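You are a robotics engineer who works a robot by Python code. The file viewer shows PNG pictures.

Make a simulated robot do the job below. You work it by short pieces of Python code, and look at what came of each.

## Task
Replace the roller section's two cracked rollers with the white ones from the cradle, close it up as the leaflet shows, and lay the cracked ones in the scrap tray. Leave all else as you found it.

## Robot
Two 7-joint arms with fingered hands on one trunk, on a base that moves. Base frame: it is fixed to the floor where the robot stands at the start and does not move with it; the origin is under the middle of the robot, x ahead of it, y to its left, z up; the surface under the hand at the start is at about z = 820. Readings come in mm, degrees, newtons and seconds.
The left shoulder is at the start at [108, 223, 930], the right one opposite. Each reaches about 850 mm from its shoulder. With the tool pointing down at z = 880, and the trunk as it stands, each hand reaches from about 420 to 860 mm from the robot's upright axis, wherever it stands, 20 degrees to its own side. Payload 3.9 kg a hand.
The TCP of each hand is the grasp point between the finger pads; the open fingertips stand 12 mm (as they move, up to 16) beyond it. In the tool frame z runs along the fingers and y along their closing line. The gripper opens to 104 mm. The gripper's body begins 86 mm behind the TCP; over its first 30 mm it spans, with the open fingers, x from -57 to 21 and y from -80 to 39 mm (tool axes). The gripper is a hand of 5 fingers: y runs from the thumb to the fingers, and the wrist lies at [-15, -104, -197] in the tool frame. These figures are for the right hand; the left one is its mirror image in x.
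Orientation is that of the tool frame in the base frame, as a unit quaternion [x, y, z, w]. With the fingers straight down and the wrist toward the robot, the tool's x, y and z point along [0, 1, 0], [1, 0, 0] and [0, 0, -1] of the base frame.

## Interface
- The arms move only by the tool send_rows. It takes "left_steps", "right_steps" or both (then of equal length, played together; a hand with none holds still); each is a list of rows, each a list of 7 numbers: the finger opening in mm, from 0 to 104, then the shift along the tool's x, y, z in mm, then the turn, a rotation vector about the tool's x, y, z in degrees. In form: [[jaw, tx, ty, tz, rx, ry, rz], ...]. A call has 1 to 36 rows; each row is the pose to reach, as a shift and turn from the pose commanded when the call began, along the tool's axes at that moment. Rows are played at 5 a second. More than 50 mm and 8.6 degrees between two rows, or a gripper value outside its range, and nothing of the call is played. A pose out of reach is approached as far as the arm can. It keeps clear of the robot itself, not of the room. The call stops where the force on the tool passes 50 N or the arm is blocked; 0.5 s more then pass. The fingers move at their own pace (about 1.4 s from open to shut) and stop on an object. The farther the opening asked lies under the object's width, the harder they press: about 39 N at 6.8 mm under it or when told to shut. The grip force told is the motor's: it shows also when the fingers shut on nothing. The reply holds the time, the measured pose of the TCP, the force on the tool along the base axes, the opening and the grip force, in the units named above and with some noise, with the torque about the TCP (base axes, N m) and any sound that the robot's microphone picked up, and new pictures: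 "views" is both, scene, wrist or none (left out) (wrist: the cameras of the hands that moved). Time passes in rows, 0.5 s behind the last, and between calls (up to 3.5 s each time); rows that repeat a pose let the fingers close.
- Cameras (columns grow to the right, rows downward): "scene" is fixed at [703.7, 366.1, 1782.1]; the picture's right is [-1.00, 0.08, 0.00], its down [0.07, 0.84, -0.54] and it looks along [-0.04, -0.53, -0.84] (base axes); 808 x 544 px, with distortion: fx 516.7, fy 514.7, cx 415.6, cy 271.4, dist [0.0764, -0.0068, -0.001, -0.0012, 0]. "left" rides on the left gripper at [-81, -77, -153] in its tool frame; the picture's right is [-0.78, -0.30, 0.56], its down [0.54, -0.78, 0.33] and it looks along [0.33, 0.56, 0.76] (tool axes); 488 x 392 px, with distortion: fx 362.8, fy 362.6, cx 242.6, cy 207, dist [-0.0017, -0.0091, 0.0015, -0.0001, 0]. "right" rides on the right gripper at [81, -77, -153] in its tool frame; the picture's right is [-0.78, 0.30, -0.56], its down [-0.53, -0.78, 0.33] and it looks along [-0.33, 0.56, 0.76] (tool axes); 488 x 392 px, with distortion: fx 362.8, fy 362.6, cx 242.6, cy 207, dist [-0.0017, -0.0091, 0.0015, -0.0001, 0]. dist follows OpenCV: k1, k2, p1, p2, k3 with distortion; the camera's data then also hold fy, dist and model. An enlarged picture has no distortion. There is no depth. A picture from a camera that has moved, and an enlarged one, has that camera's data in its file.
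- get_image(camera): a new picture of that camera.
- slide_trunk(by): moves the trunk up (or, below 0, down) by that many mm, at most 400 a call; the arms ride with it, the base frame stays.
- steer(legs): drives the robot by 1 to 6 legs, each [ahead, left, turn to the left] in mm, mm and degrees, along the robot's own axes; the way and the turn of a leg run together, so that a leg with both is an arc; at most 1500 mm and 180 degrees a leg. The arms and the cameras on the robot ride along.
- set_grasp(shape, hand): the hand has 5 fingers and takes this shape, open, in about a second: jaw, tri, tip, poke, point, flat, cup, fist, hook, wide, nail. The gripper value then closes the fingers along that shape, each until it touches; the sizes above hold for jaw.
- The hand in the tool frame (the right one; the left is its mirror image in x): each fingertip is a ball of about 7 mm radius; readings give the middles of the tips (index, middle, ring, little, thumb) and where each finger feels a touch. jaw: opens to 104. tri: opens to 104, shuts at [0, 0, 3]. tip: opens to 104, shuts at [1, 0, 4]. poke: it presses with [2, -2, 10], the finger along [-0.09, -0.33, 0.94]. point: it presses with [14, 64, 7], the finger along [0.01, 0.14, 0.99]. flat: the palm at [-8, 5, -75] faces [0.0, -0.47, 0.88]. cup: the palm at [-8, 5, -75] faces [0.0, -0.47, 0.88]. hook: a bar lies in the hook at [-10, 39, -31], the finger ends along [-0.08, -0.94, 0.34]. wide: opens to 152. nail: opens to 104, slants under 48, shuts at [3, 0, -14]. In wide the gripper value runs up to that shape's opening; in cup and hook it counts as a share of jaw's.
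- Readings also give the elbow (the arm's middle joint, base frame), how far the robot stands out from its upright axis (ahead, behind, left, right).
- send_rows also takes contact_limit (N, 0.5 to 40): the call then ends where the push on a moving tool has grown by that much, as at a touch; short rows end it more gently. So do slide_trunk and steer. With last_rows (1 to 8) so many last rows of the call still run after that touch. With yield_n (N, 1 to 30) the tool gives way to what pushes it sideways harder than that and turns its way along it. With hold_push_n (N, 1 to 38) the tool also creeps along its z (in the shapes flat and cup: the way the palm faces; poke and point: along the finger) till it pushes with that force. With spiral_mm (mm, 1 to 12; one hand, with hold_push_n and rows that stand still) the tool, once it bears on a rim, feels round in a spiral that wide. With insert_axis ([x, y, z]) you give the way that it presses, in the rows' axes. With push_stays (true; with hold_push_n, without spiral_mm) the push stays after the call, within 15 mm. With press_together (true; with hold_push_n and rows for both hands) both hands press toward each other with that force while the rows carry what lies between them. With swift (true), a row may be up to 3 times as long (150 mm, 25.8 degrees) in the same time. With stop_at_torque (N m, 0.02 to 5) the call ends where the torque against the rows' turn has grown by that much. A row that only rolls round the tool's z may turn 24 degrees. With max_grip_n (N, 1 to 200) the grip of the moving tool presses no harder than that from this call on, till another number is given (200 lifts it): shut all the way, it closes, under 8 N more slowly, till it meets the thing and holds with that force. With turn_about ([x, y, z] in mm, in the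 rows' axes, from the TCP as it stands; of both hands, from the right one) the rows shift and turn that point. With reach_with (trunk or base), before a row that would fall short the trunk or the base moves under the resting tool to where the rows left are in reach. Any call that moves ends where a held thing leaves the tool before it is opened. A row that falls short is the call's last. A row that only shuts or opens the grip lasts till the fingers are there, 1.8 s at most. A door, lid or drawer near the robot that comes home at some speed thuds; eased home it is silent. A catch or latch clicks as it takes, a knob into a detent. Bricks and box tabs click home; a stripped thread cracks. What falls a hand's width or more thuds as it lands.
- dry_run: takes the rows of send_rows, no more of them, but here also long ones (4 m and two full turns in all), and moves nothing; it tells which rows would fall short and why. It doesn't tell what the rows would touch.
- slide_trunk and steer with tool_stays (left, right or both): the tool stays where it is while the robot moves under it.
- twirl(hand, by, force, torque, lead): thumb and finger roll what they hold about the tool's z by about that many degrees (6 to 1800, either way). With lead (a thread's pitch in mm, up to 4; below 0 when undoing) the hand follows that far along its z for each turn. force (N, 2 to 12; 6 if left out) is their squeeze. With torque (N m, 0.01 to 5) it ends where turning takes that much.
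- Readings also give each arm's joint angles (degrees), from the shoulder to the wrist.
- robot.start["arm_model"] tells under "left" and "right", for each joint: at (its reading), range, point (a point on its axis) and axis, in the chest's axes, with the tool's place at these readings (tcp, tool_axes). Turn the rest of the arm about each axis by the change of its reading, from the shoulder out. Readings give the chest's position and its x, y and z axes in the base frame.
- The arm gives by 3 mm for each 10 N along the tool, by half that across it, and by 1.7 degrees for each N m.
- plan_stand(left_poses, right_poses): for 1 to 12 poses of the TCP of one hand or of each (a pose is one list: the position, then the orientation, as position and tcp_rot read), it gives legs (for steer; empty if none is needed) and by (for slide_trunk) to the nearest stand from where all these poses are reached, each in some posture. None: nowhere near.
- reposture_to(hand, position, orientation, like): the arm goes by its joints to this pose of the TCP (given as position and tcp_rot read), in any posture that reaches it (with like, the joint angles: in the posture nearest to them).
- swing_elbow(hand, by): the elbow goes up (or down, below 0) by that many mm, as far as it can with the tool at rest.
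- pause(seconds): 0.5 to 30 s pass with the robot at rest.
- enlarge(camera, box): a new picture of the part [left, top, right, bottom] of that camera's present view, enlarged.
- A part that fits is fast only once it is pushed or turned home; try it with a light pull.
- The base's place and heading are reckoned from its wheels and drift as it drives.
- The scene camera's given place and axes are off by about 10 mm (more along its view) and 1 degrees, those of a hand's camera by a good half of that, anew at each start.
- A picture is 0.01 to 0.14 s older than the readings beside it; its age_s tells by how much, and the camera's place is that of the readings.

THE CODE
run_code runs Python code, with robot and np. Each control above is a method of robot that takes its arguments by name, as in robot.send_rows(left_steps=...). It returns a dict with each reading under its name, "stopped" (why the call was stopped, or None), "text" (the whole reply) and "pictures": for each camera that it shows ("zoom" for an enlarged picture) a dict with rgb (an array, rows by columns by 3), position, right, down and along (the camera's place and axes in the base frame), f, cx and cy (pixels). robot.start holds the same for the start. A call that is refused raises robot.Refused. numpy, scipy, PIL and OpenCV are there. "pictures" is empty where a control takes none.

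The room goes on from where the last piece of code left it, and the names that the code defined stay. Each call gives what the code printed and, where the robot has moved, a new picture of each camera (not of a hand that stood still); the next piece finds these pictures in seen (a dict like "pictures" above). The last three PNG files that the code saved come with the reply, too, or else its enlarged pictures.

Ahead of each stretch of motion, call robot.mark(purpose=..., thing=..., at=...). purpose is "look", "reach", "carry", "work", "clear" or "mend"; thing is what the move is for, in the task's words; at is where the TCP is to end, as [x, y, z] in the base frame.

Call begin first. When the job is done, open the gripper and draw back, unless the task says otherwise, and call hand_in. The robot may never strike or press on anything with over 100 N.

Request:
begin()

```text
The code runs in /workdir/runs/start0.
t: 0.0
left_position: [568.7, 110.3, 1111.9]
left_tcp_rot: [0.706, 0.708, -0.001, -0.001]
left_wrist_force: [-0.1, 0.0, -0.4]
left_wrist_torque: [0.0, -0.02, 0.0]
left_grip_width: 103.5
left_grasp_force: 0.1
left_shape: jaw
left_fingertips: [[-6.3, 58.8, 3.0], [11.0, 58.6, 3.7], [28.2, 60.5, 0.1], [43.5, 57.5, -18.8], [0.0, -59.0, 1.5]]
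left_joint angles: [139.4, 19.8, -58.1, 73.4, 73.1, -115.3, 47.8]
left_elbow: [376.9, 318.4, 1094.6]
right_position: [450.6, -389.5, 1044.7]
right_tcp_rot: [0.706, 0.708, 0.0, -0.001]
right_wrist_force: [-0.3, 0.0, 0.0]
right_wrist_torque: [-0.01, -0.02, -0.01]
right_grip_width: 103.5
right_grasp_force: 0.0
right_shape: jaw
right_fingertips: [[6.3, 57.5, 2.7], [-10.7, 59.0, 4.6], [-28.1, 58.5, -0.5], [-42.9, 57.5, -18.8], [0.2, -58.5, 1.4]]
right_joint angles: [33.4, 124.3, 19.4, 100.6, 119.7, -77.1, 20.1]
right_elbow: [83.4, -488.9, 1121.9]
trunk travel left (down, up): [-75.0, 316.0]
robot x, y, heading: [-0.5, 0.0, 0.1]
stands out: [645.0, 452.0, 397.0, 568.0]
chest position: [71.9, -0.9, 942.6]
chest axes: [[0.9376, 0.0004, -0.3476], [0.0, 1.0, 0.0013], [0.3476, -0.0012, 0.9376]]
at 0 s; pictures: scene, right, left
```

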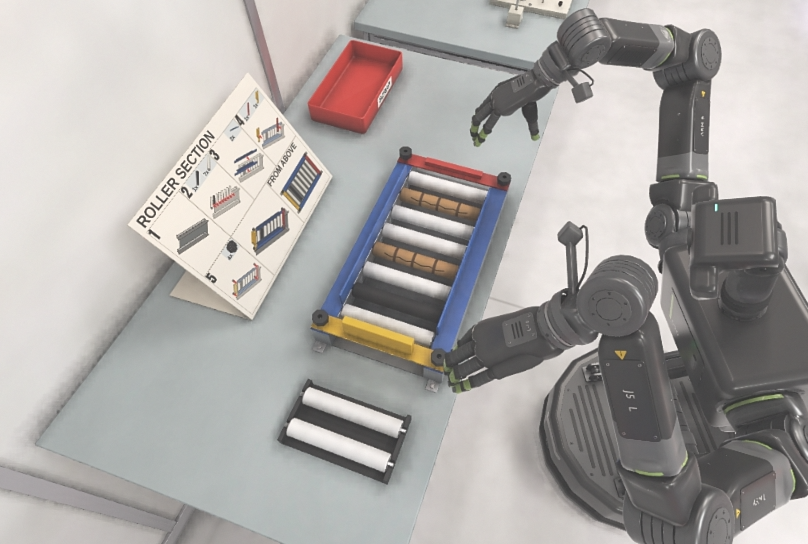

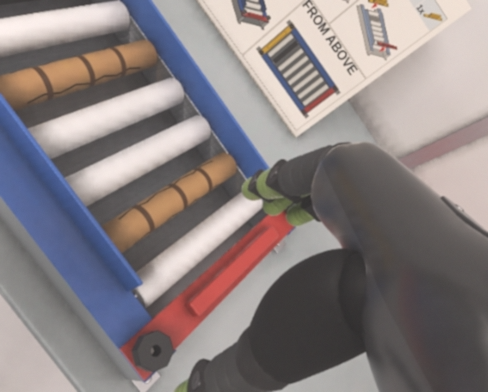

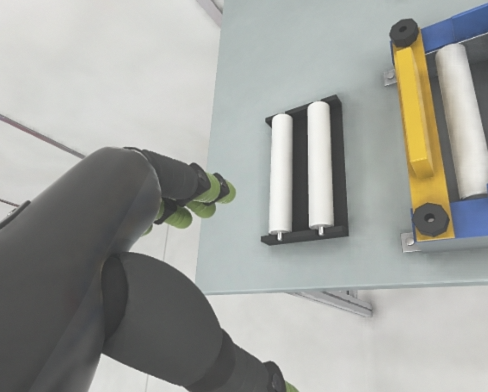

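```python
from PIL import Image
import cv2, json
print(robot.start.keys())
print({k:v for k,v in robot.start['pictures']['scene'].items() if k!='rgb'})
print(json.dumps(robot.start['arm_model'],default=str)[:3000])
r=robot.enlarge(camera='scene',box=[120,60,345,330])
Image.fromarray(r['pictures']['zoom']['rgb']).save('leaf.png')
print(r['pictures']['zoom']['rgb'].shape)
r=robot.enlarge(camera='scene',box=[290,130,530,410])
Image.fromarray(r['pictures']['zoom']['rgb']).save('sec.png')
```

```text
dict_keys(['stopped', 'text', 't', 'left_position', 'left_tcp_rot', 'left_wrist_force', 'left_wrist_torque', 'left_grip_width', 'left_grasp_force', 'left_shape', 'left_fingertips', 'left_joint angles', 'left_elbow', 'right_position', 'right_tcp_rot', 'right_wrist_force', 'right_wrist_torque', 'right_grip_width', 'right_grasp_force', 'right_shape', 'right_fingertips', 'right_joint angles', 'right_elbow', 'trunk travel left (down, up)', 'robot x, y, heading', 'stands out', 'chest position', 'chest axes', 'pictures', 'arm_model'])
{'position': array([ 703.7,  366.1, 1782.1]), 'right': array([-0.9969,  0.0781,  0.    ]), 'down': array([ 0.0659,  0.8415, -0.5362]), 'along': array([-0.0419, -0.5346, -0.8441]), 'f': 516.7, 'cx': 415.6, 'cy': 271.4, 'fy': 514.7, 'dist': array([ 0.0764, -0.0068, -0.001 , -0.0012,  0.    ]), 'model': 'radial', 'age_s': 0.084}
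{"left": {"at": [139.36, 19.78, -58.06, 73.37, 73.15, -115.32, 47.75], "range": [[-66.0, 170.0], [-23.0, 147.0], [-147.0, 147.0], [2.0, 144.0], [-164.0, 164.0], [-115.0, 115.0], [-172.0, 172.0]], "point": [[37.6, 154.7, -0.1], [37.7, 224.2, -0.2], [97.8, 257.5, 70.1], [233.6, 319.3, 245.3], [243.4, 265.8, 327.8], [236.8, 128.6, 480.8], [283.1, 128.5, 451.1]], "axis": [[-0.0004, -1.0, 0.0012], [-0.7604, 0.0011, 0.6494], [-0.6113, -0.339, -0.7151], [0.7613, -0.4987, -0.4143], [0.0322, 0.6673, -0.7441], [-0.3991, -0.674, -0.6217], [-0.8421, 0.0011, 0.5393]], "slides": [false, false, false, false, false, false, false], "tcp": [403.4, 113.3, 332.3], "tool_axes": [[-0.0003, 1.0, -0.0025], [0.9375, 0.0012, 0.3479], [0.3479, -0.0022, -0.9375]]}, "right": {"at": [33.36, 124.28, 19.41, 100.6, 119.71, -77.08, 20.13], "range": [[-66.0, 170.0], [-23.0, 147.0], [-147.0, 147.0], [2.0, 144.0], [-164.0, 164.0], [-115.0, 115.0], [-172.0, 172.0]], "point": [[37.5, -152.4, 0.2], [37.5, -221.9, 0.3], [6.9, -303.0, 46.6], [-51.8, -488.6, 169.5], [10.4, -471.5, 244.4], [150.5, -402.3, 378.0], [196.8, -402.3, 348.4]], "axis": [[-0.0004, -1.0, 0.0012], [-0.8339, -0.0003, -0.552], [-0.3113, -0.8256, 0.4707], [-0.7071, 0.5321, 0.4657], [0.6814, 0.3365, 0.65], [0.1861, -0.9385, 0.2908], [0.8423, 0.0, -0.5391]], "slides": [false, false, false, false, false, false, false], "tcp": [317.1, -387.4, 229.5], "tool_axes": [[-0.0006, 1.0, -0.001], [0.9374, 0.0009, 0.3482], [0.3482, -0.0007, -0.9374]]}}
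(545, 808, 3)
at 0 s; pictures: leaf.png, sec.png
```

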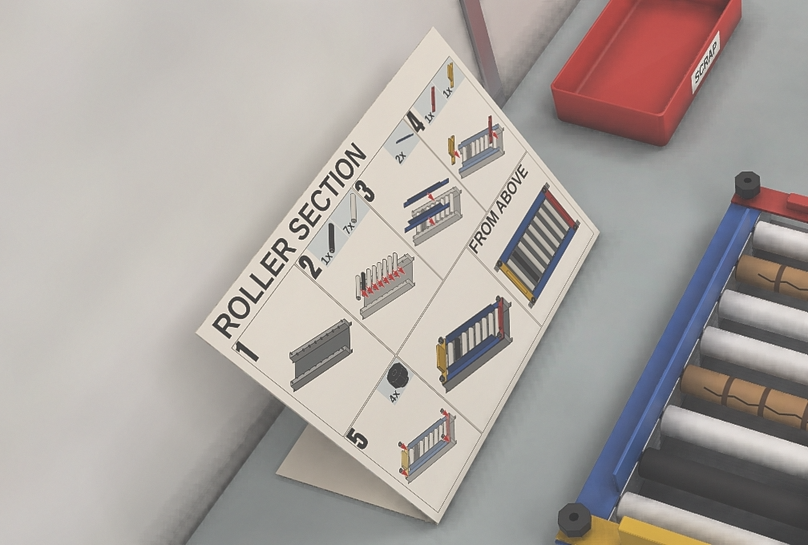

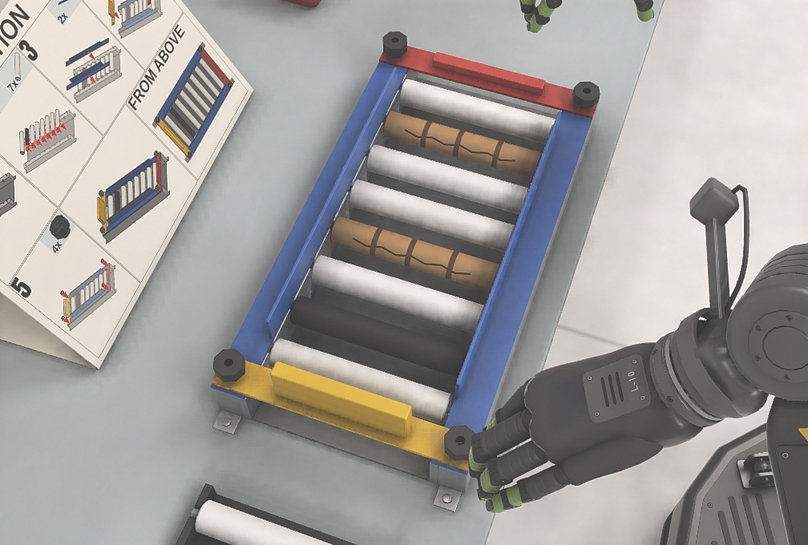

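```python
def zoom(cam,box,name=None):
    r=robot.enlarge(camera=cam,box=box)
    p=r['pictures']['zoom']
    if name: Image.fromarray(p['rgb']).save(name)
    return p
zoom('scene',[160,150,290,240],'a.png')
zoom('scene',[195,80,330,180],'b.png')
zoom('scene',[195,195,330,310],'c.png')
```

```text
at 0 s; pictures: a.png, b.png, c.png
```

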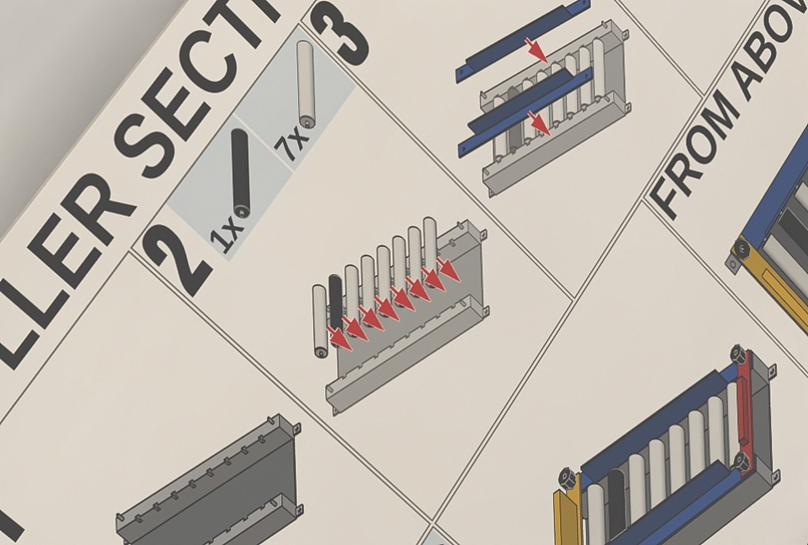

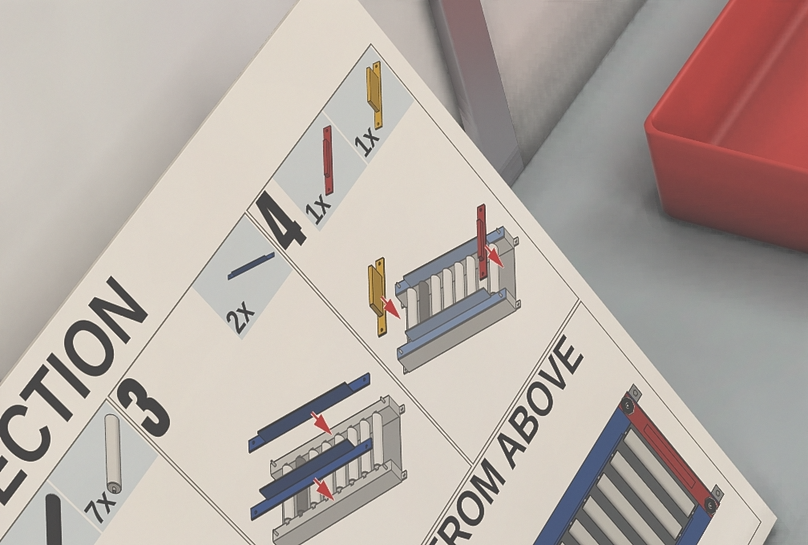

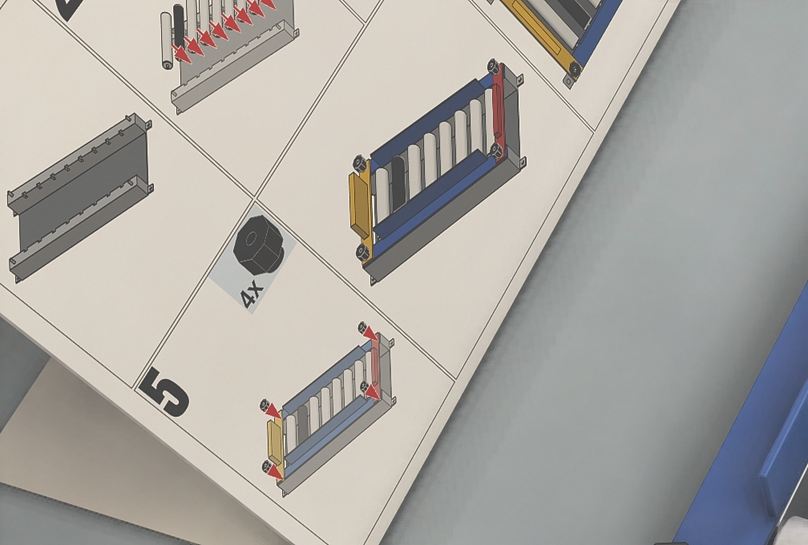

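```python
zoom('right',[200,0,488,150],'a.png')
zoom('right',[90,230,290,392],'b.png')
zoom('left',[360,0,488,270],'c.png')
```

```text
at 0 s; pictures: a.png, b.png, c.png
```

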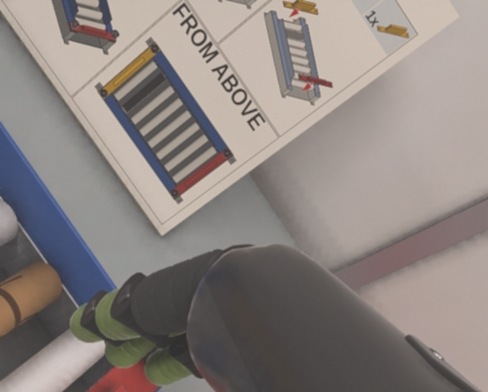

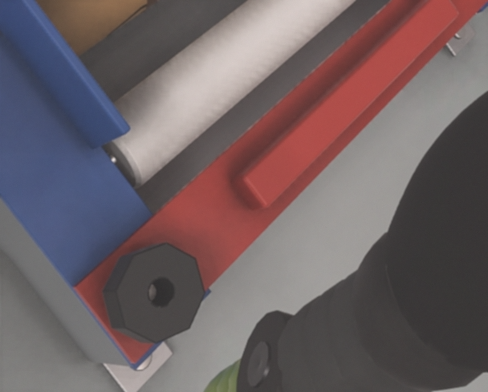

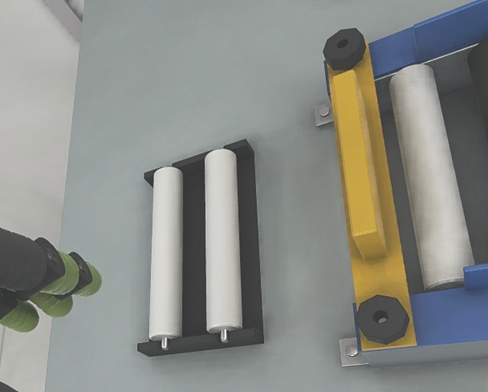

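```python
Z={}
Z['s_yl']=zoom('scene',[295,295,385,365],'a.png')
Z['s_yr']=zoom('scene',[385,325,475,400],'b.png')
Z['s_red']=zoom('scene',[385,135,525,215],'c.png')
for k,p in Z.items(): print(k,{a:b for a,b in p.items() if a!='rgb'})
```

```text
s_yl {'position': array([ 703.7,  366.1, 1782.1]), 'right': array([-0.9969,  0.0781,  0.    ]), 'down': array([ 0.0659,  0.8415, -0.5362]), 'along': array([-0.0419, -0.5346, -0.8441]), 'f': 4017.2, 'cx': 989.1, 'cy': -183.7, 'age_s': 0.084}
s_yr {'position': array([ 703.7,  366.1, 1782.1]), 'right': array([-0.9969,  0.0781,  0.    ]), 'down': array([ 0.0659,  0.8415, -0.5362]), 'along': array([-0.0419, -0.5346, -0.8441]), 'f': 3761.4, 'cx': 299.1, 'cy': -391.3, 'age_s': 0.084}
s_red {'position': array([ 703.7,  366.1, 1782.1]), 'right': array([-0.9969,  0.0781,  0.    ]), 'down': array([ 0.0659,  0.8415, -0.5362]), 'along': array([-0.0419, -0.5346, -0.8441]), 'f': 2992.7, 'cx': 176.7, 'cy': 829.8, 'age_s': 0.084}
at 0 s; pictures: a.png, b.png, c.png
```

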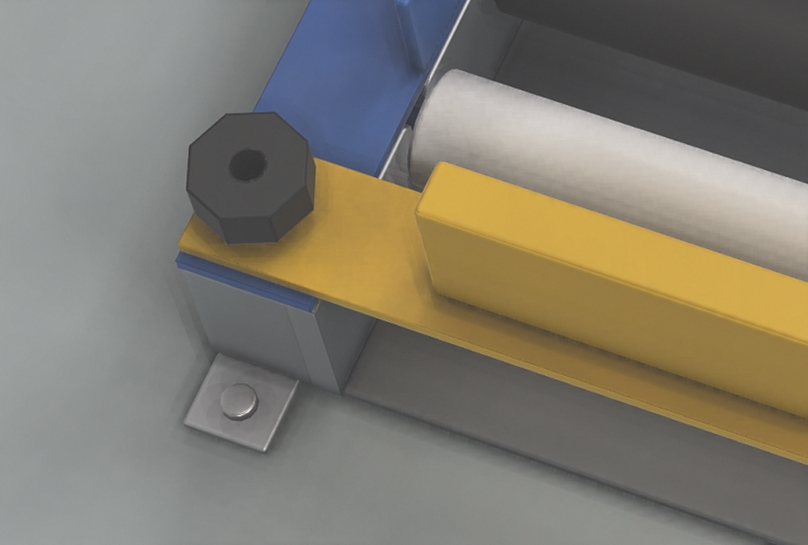

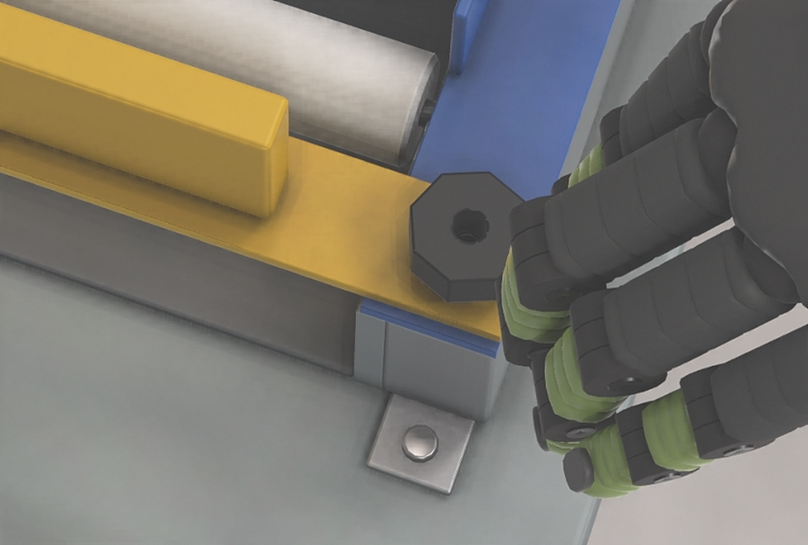

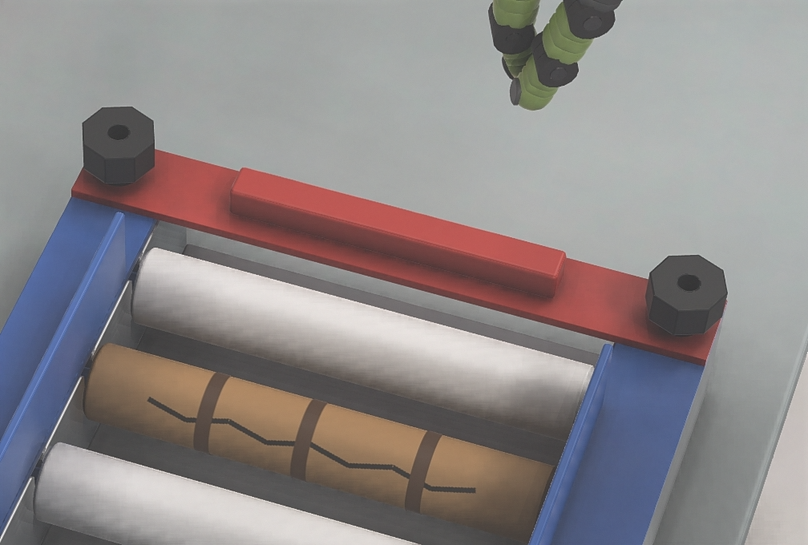

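```python
from scipy.spatial.transform import Rotation as Rot
np.set_printoptions(precision=2,suppress=True,linewidth=160)
def ray(p,uv):
    u,v=uv
    if 'dist' in p and p.get('dist') is not None:
        K=np.array([[p['f'],0,p['cx']],[0,p.get('fy',p['f']),p['cy']],[0,0,1.]])
        x,y=cv2.undistortPoints(np.array([[[u,v]]],float),K,np.array(p['dist'],float))[0,0]
    else:
        x=(u-p['cx'])/p['f'];y=(v-p['cy'])/p.get('fy',p['f'])
    d=x*np.array(p['right'])+y*np.array(p['down'])+np.array(p['along'])
    return np.array(p['position'],float),d/np.linalg.norm(d)
def proj(p,X):
    X=np.atleast_2d(np.array(X,float))-p['position']
    c=np.stack([X@p['right'],X@p['down'],X@p['along']],1)
    K=np.array([[p['f'],0,p['cx']],[0,p.get('fy',p['f']),p['cy']],[0,0,1.]])
    d=np.array(p['dist'],float) if p.get('dist') is not None else np.zeros(5)
    return cv2.projectPoints(c,np.zeros(3),np.zeros(3),K,d)[0][:,0].squeeze()
def onz(p,uv,z):
    o,d=ray(p,uv);return o+d*(z-o[2])/d[2]
def tri(*obs):
    A=np.zeros((3,3));b=np.zeros(3);R=[ray(*o) for o in obs]
    for o,d in R:
        M=np.eye(3)-np.outer(d,d);A+=M;b+=M@o
    X=np.linalg.solve(A,b)
    return X,[round(float(np.linalg.norm(np.cross(X-o,d))),1) for o,d in R]
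S0=robot.start['pictures']['scene'];L0=robot.start['pictures']['left'];R0=robot.start['pictures']['right']
print(L0['position'],R0['position'])
Z['l_fy']=zoom('left',[364,0,464,80],'a.png')
Z['l_ny']=zoom('left',[385,180,485,260],'b.png')
Z['r_nr']=zoom('right',[105,312,205,392],'c.png')
print(tri((Z['s_yl'],(248,163)),(L0,(404,31))))
print(tri((Z['s_yr'],(470,226)),(L0,(430,217))))
print(tri((Z['s_red'],(688,283)),(R0,(155,349))))
```

```text
[ 491.4   28.8 1264.6] [ 376.2 -308.9 1196. ]
(array([848.41, -99.77, 893.13]), [8.9, 8.9])
(array([626.57,   4.24, 905.9 ]), [8.9, 8.9])
(array([ 434.38, -415.54,  907.59]), [10.4, 10.4])
at 0 s; pictures: a.png, b.png, c.png
```

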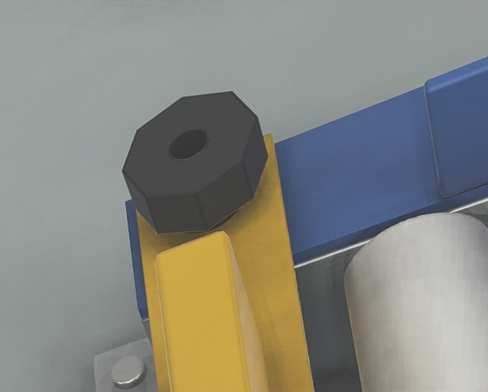

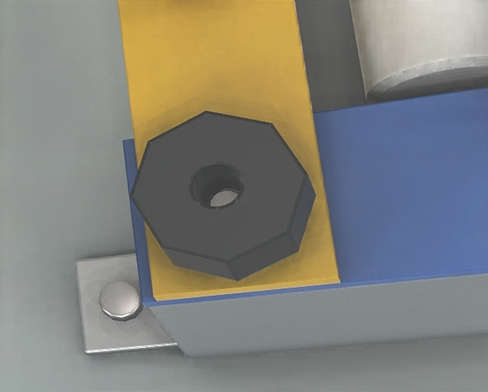

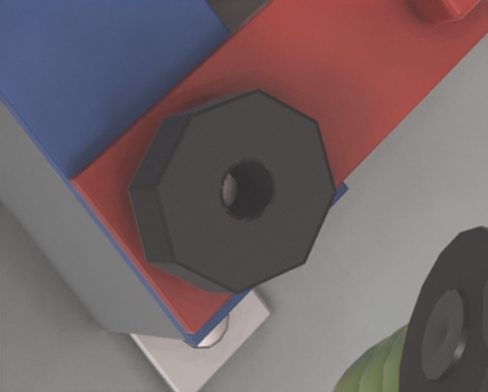

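```python
def pose(r,h):
    return np.array(r[h+'_position'],float),Rot.from_quat(r[h+'_tcp_rot'])
def tips(r,h):
    p,R=pose(r,h);return p+R.apply(np.array(r[h+'_fingertips']))
def draw(p,pts=None,name='a.png',rad=None,lines=None,col=(255,0,255)):
    im=p['rgb'].copy()
    if pts is not None:
        for X in np.atleast_2d(pts):
            uv=proj(p,X)
            if np.abs(uv).max()>1e4: continue
            c=(int(round(uv[0]*16)),int(round(uv[1]*16)))
            if rad:
                rr=rad*p['f']/((X-p['position'])@p['along']); cv2.circle(im,c,int(rr*16),col,1,cv2.LINE_AA,4)
            cv2.circle(im,c,24,col,-1,cv2.LINE_AA,4)
    for L in (lines or []):
        uv=proj(p,L)
        if np.abs(uv).max()>1e5: continue
        cv2.polylines(im,[np.round(uv*16).astype(np.int32)],False,col,1,cv2.LINE_AA,4)
    Image.fromarray(im).save(name)
st=robot.start
Z['s_rt']=zoom('scene',[455,85,555,155]);draw(Z['s_rt'],tips(st,'right'),'a.png',7)
Z['s_lt']=zoom('scene',[425,330,525,400]);draw(Z['s_lt'],tips(st,'left'),'b.png',7)
Z['l_t']=zoom('left',[140,150,260,246]);Z['r_t']=zoom('right',[225,150,345,246])
draw(Z['l_t'],tips(st,'left'),'c.png',7);draw(Z['r_t'],tips(st,'right'),'d.png',7)
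Image.fromarray(np.hstack([np.array(Image.open('c.png')),np.array(Image.open('d.png'))])).save('c.png')
import os;os.remove('d.png')
```

```text
at 0 s; pictures: a.png, b.png, c.png
```

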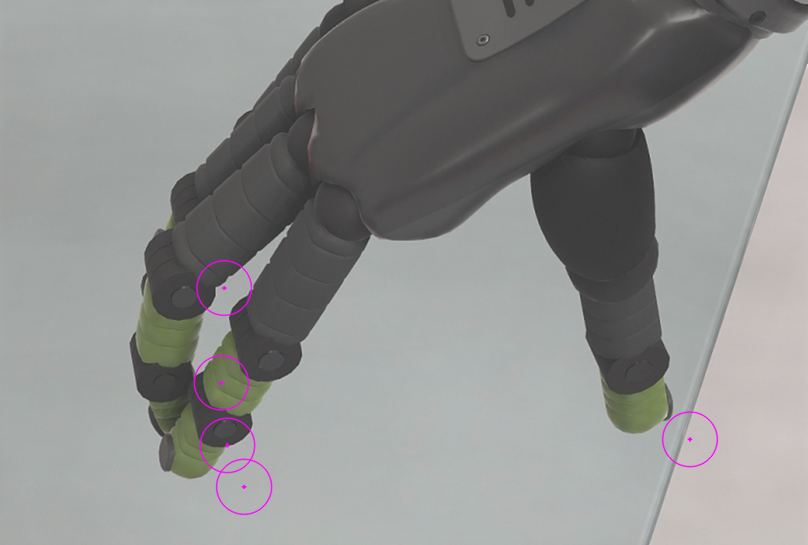

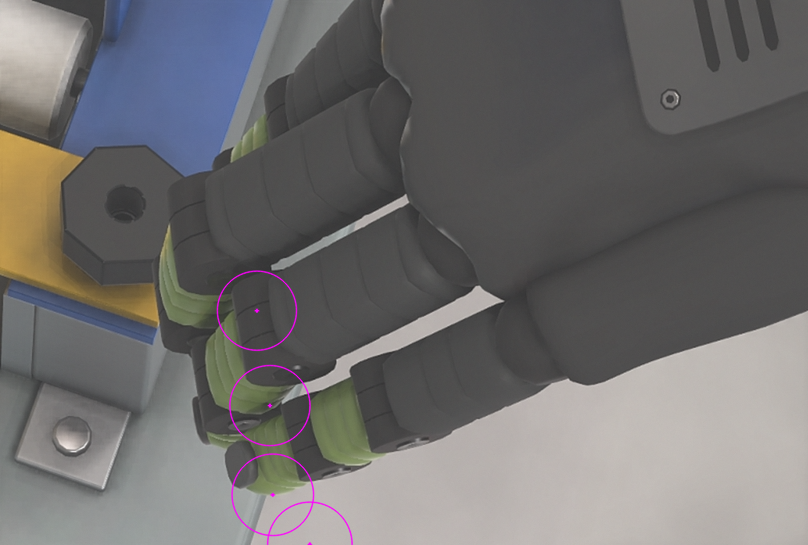

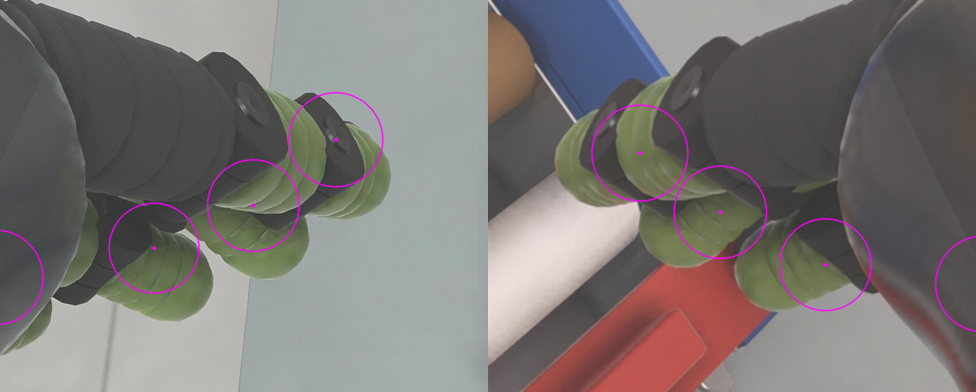

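```python
Z['s_cr']=zoom('scene',[270,372,420,490],'a.png')
Z['l_cr']=zoom('left',[255,85,355,165]);Z['l_cr2']=zoom('left',[255,185,355,265])
Image.fromarray(np.hstack([Z['l_cr']['rgb'],Z['l_cr2']['rgb']])).save('b.png')
Z['l_y']=zoom('left',[370,30,470,110]);Z['l_y2']=zoom('left',[385,130,485,210])
Image.fromarray(np.hstack([Z['l_y']['rgb'],Z['l_y2']['rgb']])).save('c.png')
```

```text
at 0 s; pictures: a.png, b.png, c.png
```

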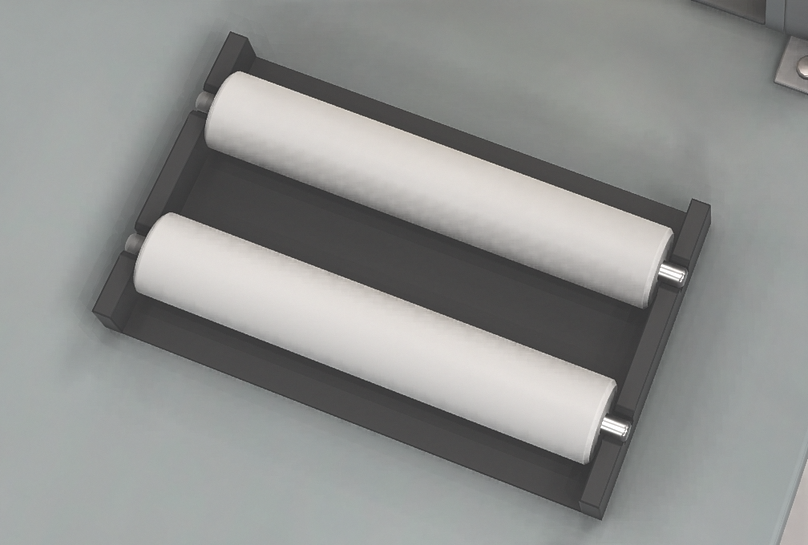

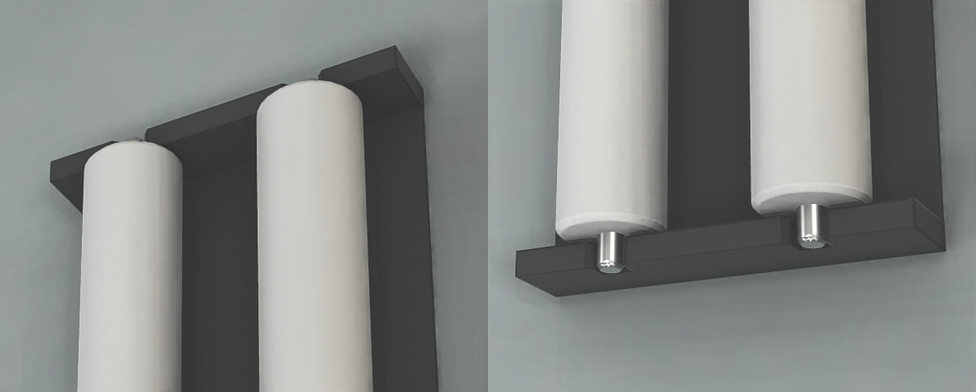

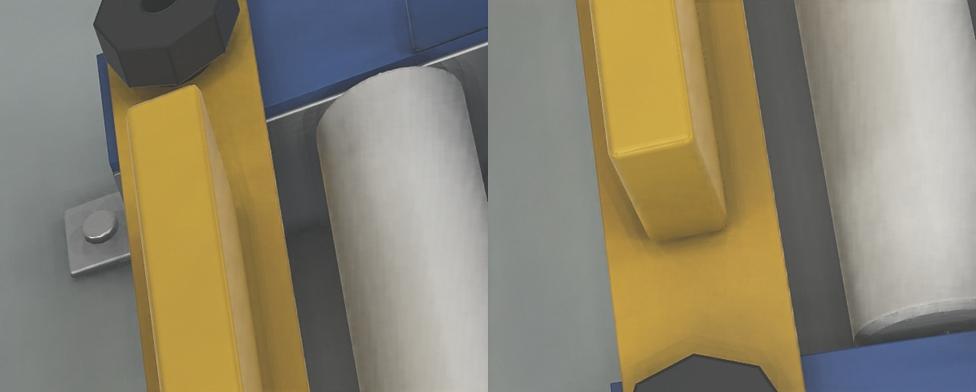

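```python
Z['s_lf']=zoom('scene',[255,125,355,215],'a.png')
Z['r_lf']=zoom('right',[240,15,380,140]);Z['r_red']=zoom('right',[175,205,315,325])
Image.fromarray(np.hstack([Z['r_lf']['rgb'],Z['r_red']['rgb']])).save('b.png')
Z['s_tray']=zoom('scene',[290,30,430,140],'c.png')
```

```text
at 0 s; pictures: a.png, b.png, c.png
```

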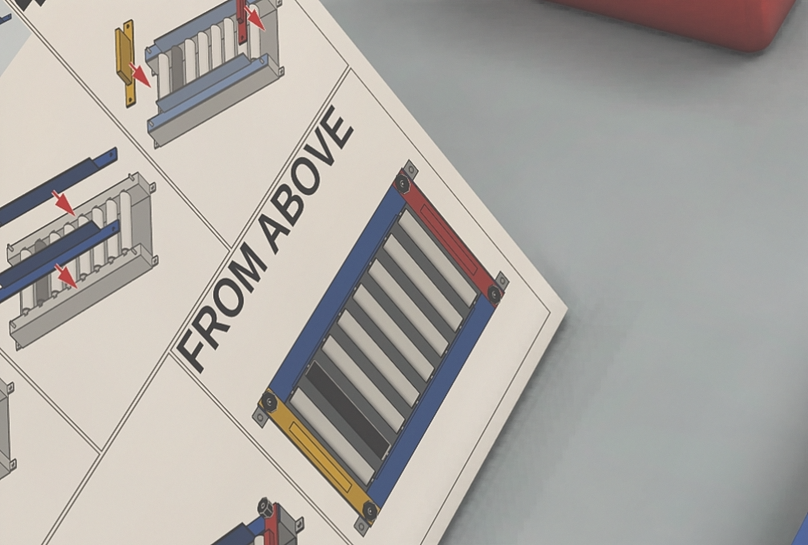

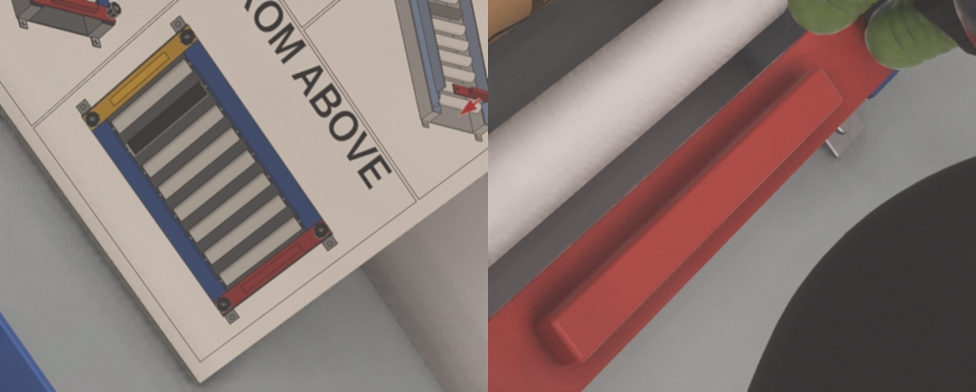

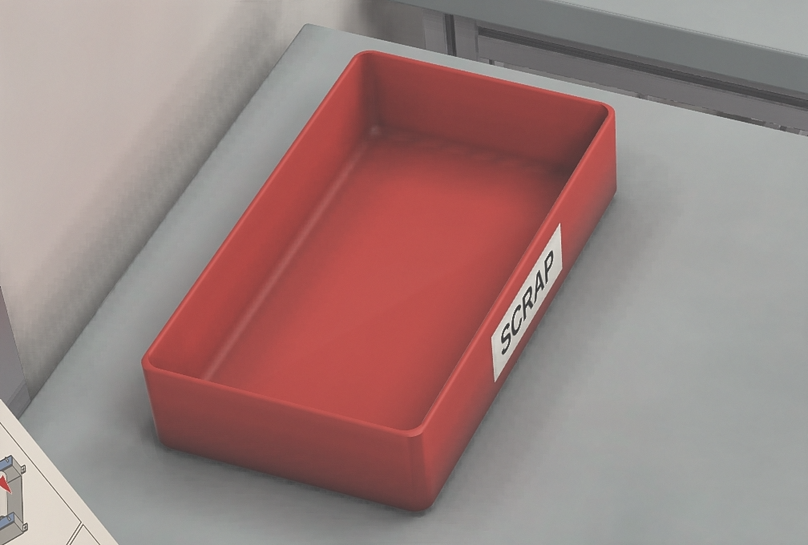

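```python
from scipy.optimize import least_squares
CAL={'scene':np.zeros(6),'left':np.zeros(6),'right':np.zeros(6)}
def fix(p,cam,c=None):
    c=CAL[cam] if c is None else c
    Rn=np.stack([p['right'],p['down'],p['along']],1).astype(float)
    u,_,vt=np.linalg.svd(Rn);Rn=u@vt
    Rt=Rn@Rot.from_rotvec(np.radians(c[3:])).as_matrix()
    q=dict(p);q['position']=np.array(p['position'])+Rn@c[:3];q['right'],q['down'],q['along']=Rt.T
    return q
def camof(k): return {'s':'scene','l':'left','r':'right'}[k[0]]
OBS=[]
def ob(k,**kw):
    for n,uv in kw.items(): OBS.append((k,n,np.array(uv,float)))
ob('s_yl',FY=(248,163),bFY=(238,400),fFY1=(184,423),fFY2=(265,451),yFi=(442,161),yFo=(417,211))
ob('s_yr',NY=(470,226),bNY=(420,440),yNi=(289,98),yNo=(268,149),fNY1=(367,465),fNY2=(449,494))
ob('l_fy',FY=(188,144),bFY=(127,370))
ob('l_ny',NY=(216,186),bNY=(119,298),fNY1=(78,260),fNY2=(85,353))
ob('l_y',bFY=(99,224),fFY1=(65,211),fFY2=(71,275),yFo=(128,107),yFi=(196,85))
ob('l_y2',yNo=(123,155),yNi=(204,141))
ob('s_cr',cFR=(231,32),cFL=(93,311),cNRi=(693,199),cNR=(711,205),cNLi=(581,500),cNL=(602,507))
ob('l_cr',cFR=(395,45),cFL=(50,162))
ob('l_cr2',cNRi=(425,198),cNR=(427,226),cNLi=(28,250),cNL=(28,277))
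ob('s_lf',p1=(403,183),p2=(494,294),p3=(269,402),p4=(370,511),p5=(550,312),p6=(348,66),p7=(567,308))
ob('r_lf',p1=(321,231),p2=(223,304),p3=(187,36),p4=(93,118),p5=(199,361),p6=(417,201),p7=(199,383))
ob('s_red',NR=(688,283),FR=(119,132),rFo=(242,168),rFi=(232,192),rNo=(565,253),rNi=(557,279))
ob('r_nr',NR=(247,189))
ob('r_red',rNi=(64,321),rNo=(96,359),rFi=(334,67),rFo=(354,100))
TL,TR=tips(st,'left'),tips(st,'right')
KNOWN=[('s_rt',TR[0],(190,452)),('s_rt',TR[4],(636,405)),('s_lt',TL[3],(262,456)),
 ('l_t',TL[0],(343,172)),('l_t',TL[1],(264,234)),('l_t',TL[2],(168,276)),
 ('r_t',TR[0],(113,161)),('r_t',TR[1],(196,222)),('r_t',TR[2],(293,265))]
def pproj(p,X):
    d=X-p['position'];z=d@p['along']
    return np.array([d@p['right']/z*p['f']+p['cx'],d@p['down']/z*p['f']+p['cy']]),z
LM={}
def cons0(L):
    r=[]
    for g in (['FY','NY','NR','FR'],['bFY','bNY'],['fFY1','fFY2','fNY1','fNY2'],['cFR','cFL','cNR','cNL','cNRi','cNLi'],['yFi','yFo','yNi','yNo'],['rFi','rFo','rNi','rNo']):
        z=np.array([L[n][2] for n in g]);r+=list((z-z.mean())/0.3)
    r+=list((L['FY']-L['NY']-L['FR']+L['NR'])[:2]/0.3)
    r.append((np.linalg.norm(L['FY']-L['NR'])-np.linalg.norm(L['FR']-L['NY']))/0.3)
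    return r
def ba(cons=cons0,verbose=True):
    names=sorted({n for _,n,_ in OBS})
    for n in names:
        if n not in LM:
            o=[(fix(Z[k],camof(k)),uv) for k,m,uv in OBS if m==n]
            LM[n]=tri(*o)[0] if len(o)>1 else onz(*o[0],900)
    cams=['scene','left','right']
    x0=np.concatenate([CAL[c] for c in cams]+[LM[n] for n in names])
    def res(x):
        C={c:x[6*i:6*i+6] for i,c in enumerate(cams)}
        L={n:x[18+3*i:21+3*i] for i,n in enumerate(names)}
        P={k:fix(Z[k],camof(k),C[camof(k)]) for k in {o[0] for o in OBS}|{o[0] for o in KNOWN}}
        r=[]
        for k,n,uv in OBS:
            q,z=pproj(P[k],L[n]);r+=list((q-uv)*z/P[k]['f']/0.5)
        for k,X,uv in KNOWN:
            q,z=pproj(P[k],X);r+=list((q-uv)*z/P[k]['f']/1.2)
        r+=list(C['scene']/[8,8,14,.8,.8,.8])+list(C['left']/[4,4,7,.5,.5,.5])+list(C['right']/[4,4,7,.5,.5,.5])
        return np.array(r+cons(L))
    s=least_squares(res,x0,loss='soft_l1')
    for i,c in enumerate(cams): CAL[c]=s.x[6*i:6*i+6]
    for i,n in enumerate(names): LM[n]=s.x[18+3*i:21+3*i]
    sd=np.sqrt(np.diag(np.linalg.inv(s.jac.T@s.jac)))
    if verbose:
        print(CAL);print('sd',sd[:18])
        for i,n in enumerate(names): print(n,LM[n],sd[18+3*i:21+3*i])
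        r=res(s.x);print('rms',r.std(),[(OBS[i][:2],r[2*i:2*i+2]*.5) for i in range(len(OBS)) if np.abs(r[2*i:2*i+2]).max()>1.5])
        print('tips',r[2*len(OBS):2*len(OBS)+2*len(KNOWN)]*1.2)
ba()
print(np.linalg.norm(LM['FY']-LM['NY']),np.linalg.norm(LM['NR']-LM['NY']))
```

```text
{'scene': array([  1.94,   7.3 , -12.74,  -0.19,   0.42,   0.28]), 'left': array([-1.67, -5.13, -3.53, -0.24,  0.06,  0.08]), 'right': array([ 4.31, -1.02, -4.81, -0.08,  0.16, -0.16])}
sd [3.2  3.95 4.01 0.23 0.21 0.15 1.38 0.99 1.47 0.19 0.27 0.13 1.31 1.68 2.13 0.38 0.24 0.24]
FR [ 645.92 -517.68  901.41] [1.69 2.02 2.36]
FY [843.   -92.06 901.38] [2.18 1.24 2.36]
NR [ 427.06 -416.32  901.36] [1.07 1.58 2.36]
NY [624.14   9.28 901.35] [1.19 0.93 2.37]
bFY [856.4  -63.05 826.86] [2.66 1.45 3.27]
bNY [637.69  37.91 826.92] [1.38 1.15 3.28]
cFL [922.24 118.25 845.1 ] [3.1  1.6  2.97]
cFR [872.33   9.88 845.1 ] [2.67 1.36 2.96]
cNL [732.02 205.6  845.14] [1.94 1.81 2.95]
cNLi [739.62 202.49 845.14] [1.98 1.8  2.95]
cNR [682.65  97.46 845.09] [1.58 1.3  2.95]
cNRi [689.55  94.47 845.09] [1.61 1.29 2.95]
fFY1 [871.08 -59.56 822.92] [2.76 1.47 3.27]
fFY2 [850.02 -49.7  822.93] [2.61 1.42 3.27]
fNY1 [652.12  41.55 822.88] [1.46 1.19 3.27]
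fNY2 [631.21  51.68 822.91] [1.37 1.17 3.27]
p1 [ 880.27 -513.07  909.78] [2.6  3.4  3.19]
p2 [ 852.98 -501.04  858.39] [2.59 3.38 3.49]
p3 [ 926.12 -405.8   910.07] [2.78 3.08 3.28]
p4 [ 898.52 -394.27  858.72] [2.76 3.03 3.53]
p5 [ 833.92 -510.88  835.39] [2.57 3.46 3.67]
p6 [ 894.98 -537.56  947.61] [2.6  3.49 3.02]
p7 [ 827.9  -518.56  828.95] [2.56 3.52 3.74]
rFi [ 602.23 -488.96  893.08] [1.5  2.19 2.45]
rFo [ 596.35 -501.68  892.99] [1.46 2.23 2.46]
rNi [ 476.71 -430.9   893.  ] [1.13 1.7  2.44]
rNo [ 471.48 -444.29  893.04] [1.15 1.77 2.45]
yFi [792.75 -76.76 924.54] [1.94 1.14 2.3 ]
yFo [799.1  -63.89 924.59] [2.   1.13 2.3 ]
yNi [667.67 -19.02 924.52] [1.29 0.91 2.3 ]
yNo [674.2   -5.81 924.53] [1.32 0.91 2.3 ]
rms 0.3519606483598513 []
tips [ 1.32  0.44 -0.31  0.15  0.63  1.59  0.46 -0.51  0.08 -0.22 -0.22 -0.3   0.57 -0.28  0.06 -0.77  0.98  0.56]
241.18189625562388 469.0175363398983
at 0 s; pictures: none, as the robot has not moved
```

```python
def setframe():
    global O,A,B,TH
    O=np.mean([LM[n] for n in ('FY','NY','NR','FR')],0);O[2]=0
    B=(LM['FY']+LM['NY']-LM['FR']-LM['NR']);B[2]=0;B/=np.linalg.norm(B);A=np.array([B[1],-B[0],0]);TH=np.degrees(np.arctan2(A[1],A[0]))
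setframe();print(O,A,B,TH)
def W(a,b=None,z=None):
    if b is None: a,b,z=a
    return O+a*A+b*B+np.array([0,0,z])
def Sx(X): 
    d=np.array(X)-O;return np.array([d@A,d@B,d[2]])
def F(k): return fix(Z[k],camof(k))
for n in LM: print(n,Sx(LM[n]))
Sf=fix(S0,'scene')
print('table',[Sx(onz(Sf,uv,820)) for uv in [(37,442),(410,543),(455,395),(560,95),(340,35),(520,75)]])
print('leaflet',[Sx(onz(Sf,uv,822)) for uv in [(251,320),(333,176),(170,294)]])
print('tray bottom',[Sx(onz(F('s_tray'),uv,820)) for uv in [(160,445),(425,515),(617,195)]])
for z in (865,870,875,880): print('tray top',z,[Sx(onz(F('s_tray'),uv,z)) for uv in [(141,362),(420,437),(617,105),(358,48)]])
print('yellow plate corner',tri((F('s_yl'),(179,245)),(F('l_y'),(106,65))))
print('robot',Sx([0,0,0]))
Z['s_mid']=zoom('scene',[335,215,475,325],'a.png')
Z['r_mid']=zoom('right',[60,130,260,310],'b.png')
Z['r_mid2']=zoom('right',[60,0,260,160],'c.png')
```

```text
[ 635.03 -254.2     0.  ] [ 0.91 -0.42  0.  ] [0.42 0.91 0.  ] -24.8462403892954
FR [ 120.59 -234.52  901.41]
FY [120.59 234.51 901.38]
NR [-120.59 -234.5   901.36]
NY [-120.59  234.51  901.35]
bFY [120.56 266.47 826.86]
bNY [-120.33  266.19  826.92]
cFL [104.12 458.65 845.1 ]
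cFR [104.37 339.34 845.1 ]
cNL [-105.19  457.99  845.14]
cNLi [-96.98 458.36 845.14]
cNR [-104.55  339.11  845.09]
cNRi [-97.03 339.3  845.09]
fFY1 [132.42 275.81 822.92]
fFY2 [109.16 275.91 822.93]
fNY1 [-108.76  275.55  822.88]
fNY2 [-131.99  275.96  822.91]
p1 [ 331.31 -131.87  909.78]
p2 [ 301.5  -132.42  858.39]
p3 [327.85 -15.26 910.07]
p4 [297.96 -16.39 858.72]
p5 [ 288.33 -149.35  835.39]
p6 [ 354.95 -147.91  947.61]
p7 [ 286.1  -158.85  828.95]
rFi [  68.88 -226.81  893.08]
rFo [  68.89 -240.83  892.99]
rNi [ -69.42 -226.87  893.  ]
rNo [ -68.54 -241.22  893.04]
yFi [ 68.56 227.29 924.54]
yFo [ 68.92 241.63 924.59]
yNi [-69.2  227.12 924.52]
yNo [-68.83 241.86 924.53]
table [array([505.28, 592.78, 820.  ]), array([-171.57,  527.87,  820.  ]), array([-166.84,  266.4 ,  820.  ]), array([-179.29, -657.28,  820.  ]), array([ 506.04, -695.46,  820.  ]), array([ -53.95, -703.79,  820.  ])]
leaflet [array([278.75, 257.66, 822.  ]), array([ 288.65, -165.64,  822.  ]), array([467.47, 259.98, 822.  ])]
tray bottom [array([ 426.98, -329.59,  820.  ]), array([ 272.97, -329.37,  820.  ]), array([ 271.05, -610.03,  820.  ])]
tray top 865 [array([ 434.69, -339.72,  865.  ]), array([ 275.28, -337.46,  865.  ]), array([ 277.19, -628.52,  865.  ]), array([ 436.67, -626.43,  865.  ])]
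tray top 870 [array([ 431.23, -334.62,  870.  ]), array([ 272.69, -332.37,  870.  ]), array([ 274.58, -621.85,  870.  ]), array([ 433.2 , -619.78,  870.  ])]
tray top 875 [array([ 427.77, -329.52,  875.  ]), array([ 270.09, -327.28,  875.  ]), array([ 271.97, -615.18,  875.  ]), array([ 429.73, -613.12,  875.  ])]
tray top 880 [array([ 424.31, -324.41,  880.  ]), array([ 267.49, -322.19,  880.  ]), array([ 269.37, -608.52,  880.  ]), array([ 426.26, -606.47,  880.  ])]
yellow plate corner (array([863.73, -83.14, 872.85]), [2.4, 2.4])
robot [-683.06  -36.16    0.  ]
at 0 s; pictures: a.png, b.png, c.png
```

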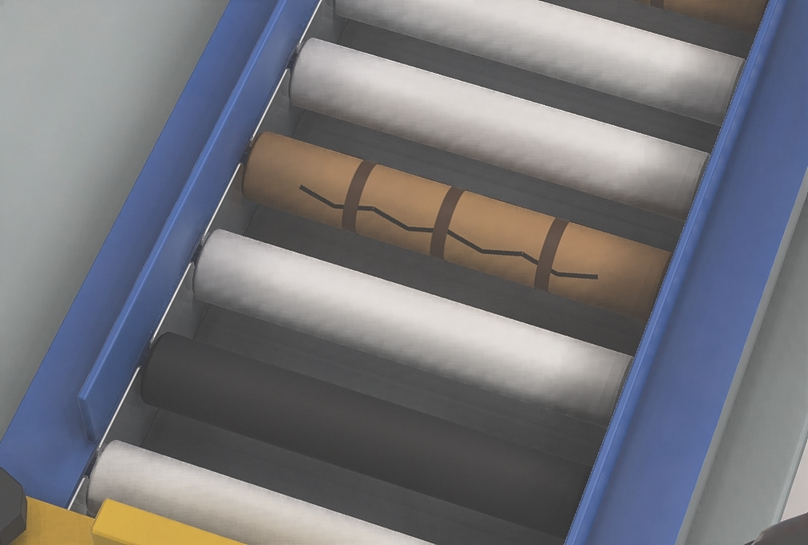

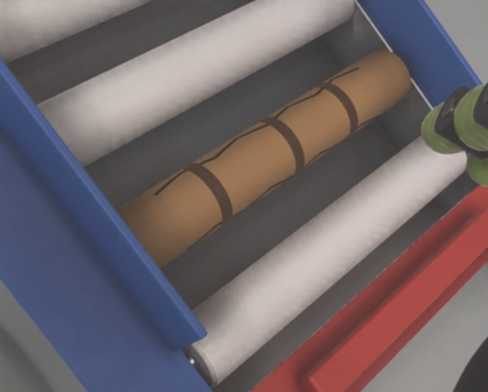

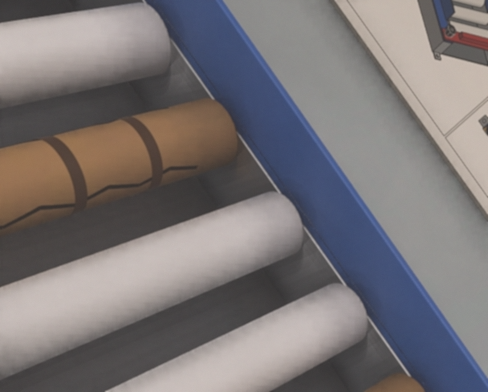

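```python
def trisym(*obs):
    M=np.zeros((3,3));b=np.zeros(3);R=[]
    for k,uv,sa,sb in obs:
        o,d=ray(F(k),uv);o=Sx(o)*[sa,sb,1];d=np.array([d@A*sa,d@B*sb,d[2]]);R.append((o,d))
        N=np.eye(3)-np.outer(d,d);M+=N;b+=N@o
    X=np.linalg.solve(M,b);return X,[round(float(np.linalg.norm(np.cross(X-o,d))),1) for o,d in R]
print('yellow outer corner',trisym(('s_yl',(179,245),1,1),('l_ny',(153,299),-1,1)))
print('yellow/red inner corner',trisym(('l_fy',(271,134),1,1),('l_ny',(339,283),-1,1),('s_red',(72,190),1,-1),('s_red',(706,358),-1,-1),('r_nr',(75,181),-1,-1)))
print('blue end inner',trisym(('s_yl',(319,303),1,1),('l_ny',(123,140),-1,1),('s_yr',(362,300),-1,1)))
print('blue end outer',trisym(('s_yl',(178,253),1,1),('l_ny',(142,303),-1,1),('l_fy',(126,201),1,1),('r_nr',(194,346),-1,-1)))
print('lip top end',trisym(('s_mid',(84,398),1,1),('s_red',(121,213),1,-1),('s_red',(609,343),-1,-1),('r_mid',(200,340),-1,-1),('l_fy',(426,83),1,1)))
print('lip bottom end',trisym(('s_yl',(424,70),1,1),('s_yr',(458,76),-1,1),('l_fy',(443,199),1,1)))
print('ridge bottom',trisym(('s_yl',(436,293),1,1),('s_yr',(268,218),-1,1),('l_y2',(165,241),-1,1)))
# knob corners
for k,pts,n in (('l_ny',[(206,111),(271,123),(304,175),(292,232),(238,261),(170,249),(132,196),(149,141)],'NY'),
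   ('s_yl',[(226,113),(275,112),(308,142),(307,187),(272,216),(222,218),(187,188),(188,146)],'FY'),
   ('r_nr',[(258,90),(316,121),(336,190),(305,261),(238,292),(176,261),(158,189),(191,120)],'NR'),
   ('s_red',[(102,107),(135,107),(153,123),(153,144),(134,157),(104,156),(83,144),(82,123)],'FR')):
    P=np.array([Sx(onz(F(k),uv,901.4)) for uv in pts]);c=P.mean(0);d=P-c
    ang=np.degrees(np.angle(np.mean(np.exp(8j*np.arctan2(d[:,1],d[:,0])))))/8
    print(n,c,np.hypot(d[:,0],d[:,1]).mean(),'corner angle',ang)
# knob side height
def zdrop(k,top,bot,ztop):
    X=onz(F(k),top,ztop);o,d=ray(F(k),bot);t=((X-o)[:2]@d[:2])/(d[:2]@d[:2]);return (o+t*d)[2]
print('knob lower edge',zdrop('s_red',(104,156),(105,183),901.4),zdrop('l_fy',(154,206),(159,233),901.4),zdrop('s_yl',(222,218),(227,243),901.4))
```

```text
yellow outer corner (array([135.68, 251.47, 878.04]), [0.2, 0.2])
yellow/red inner corner (array([135.66, 217.92, 879.14]), [0.4, 1.0, 0.2, 1.1, 0.1])
blue end inner (array([ 97.89, 253.12, 874.86]), [1.1, 1.2, 0.7])
blue end outer (array([135.58, 253.72, 875.81]), [1.1, 0.5, 0.7, 0.3])
lip top end (array([101.21, 184.33, 910.58]), [1.3, 0.3, 1.1, 2.1, 0.5])
lip bottom end (array([100.46, 183.58, 873.84]), [1.1, 0.8, 0.8])
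ridge bottom (array([ 68.81, 241.76, 879.91]), [0.4, 0.4, 0.2])
NY [-120.7   233.89  901.4 ] 15.728343528101401 corner angle 1.7083353163907058
FY [120.46 234.69 901.4 ] 15.875202466656095 corner angle 0.16912848895270452
NR [-120.8  -234.49  901.4 ] 15.488643702259235 corner angle 1.092190512244989
FR [ 120.86 -234.33  901.4 ] 15.597461142257245 corner angle -2.0579361130668663
knob lower edge 885.993031526184 891.96412538117 888.2447933083849
at 0 s; pictures: none, as the robot has not moved
```

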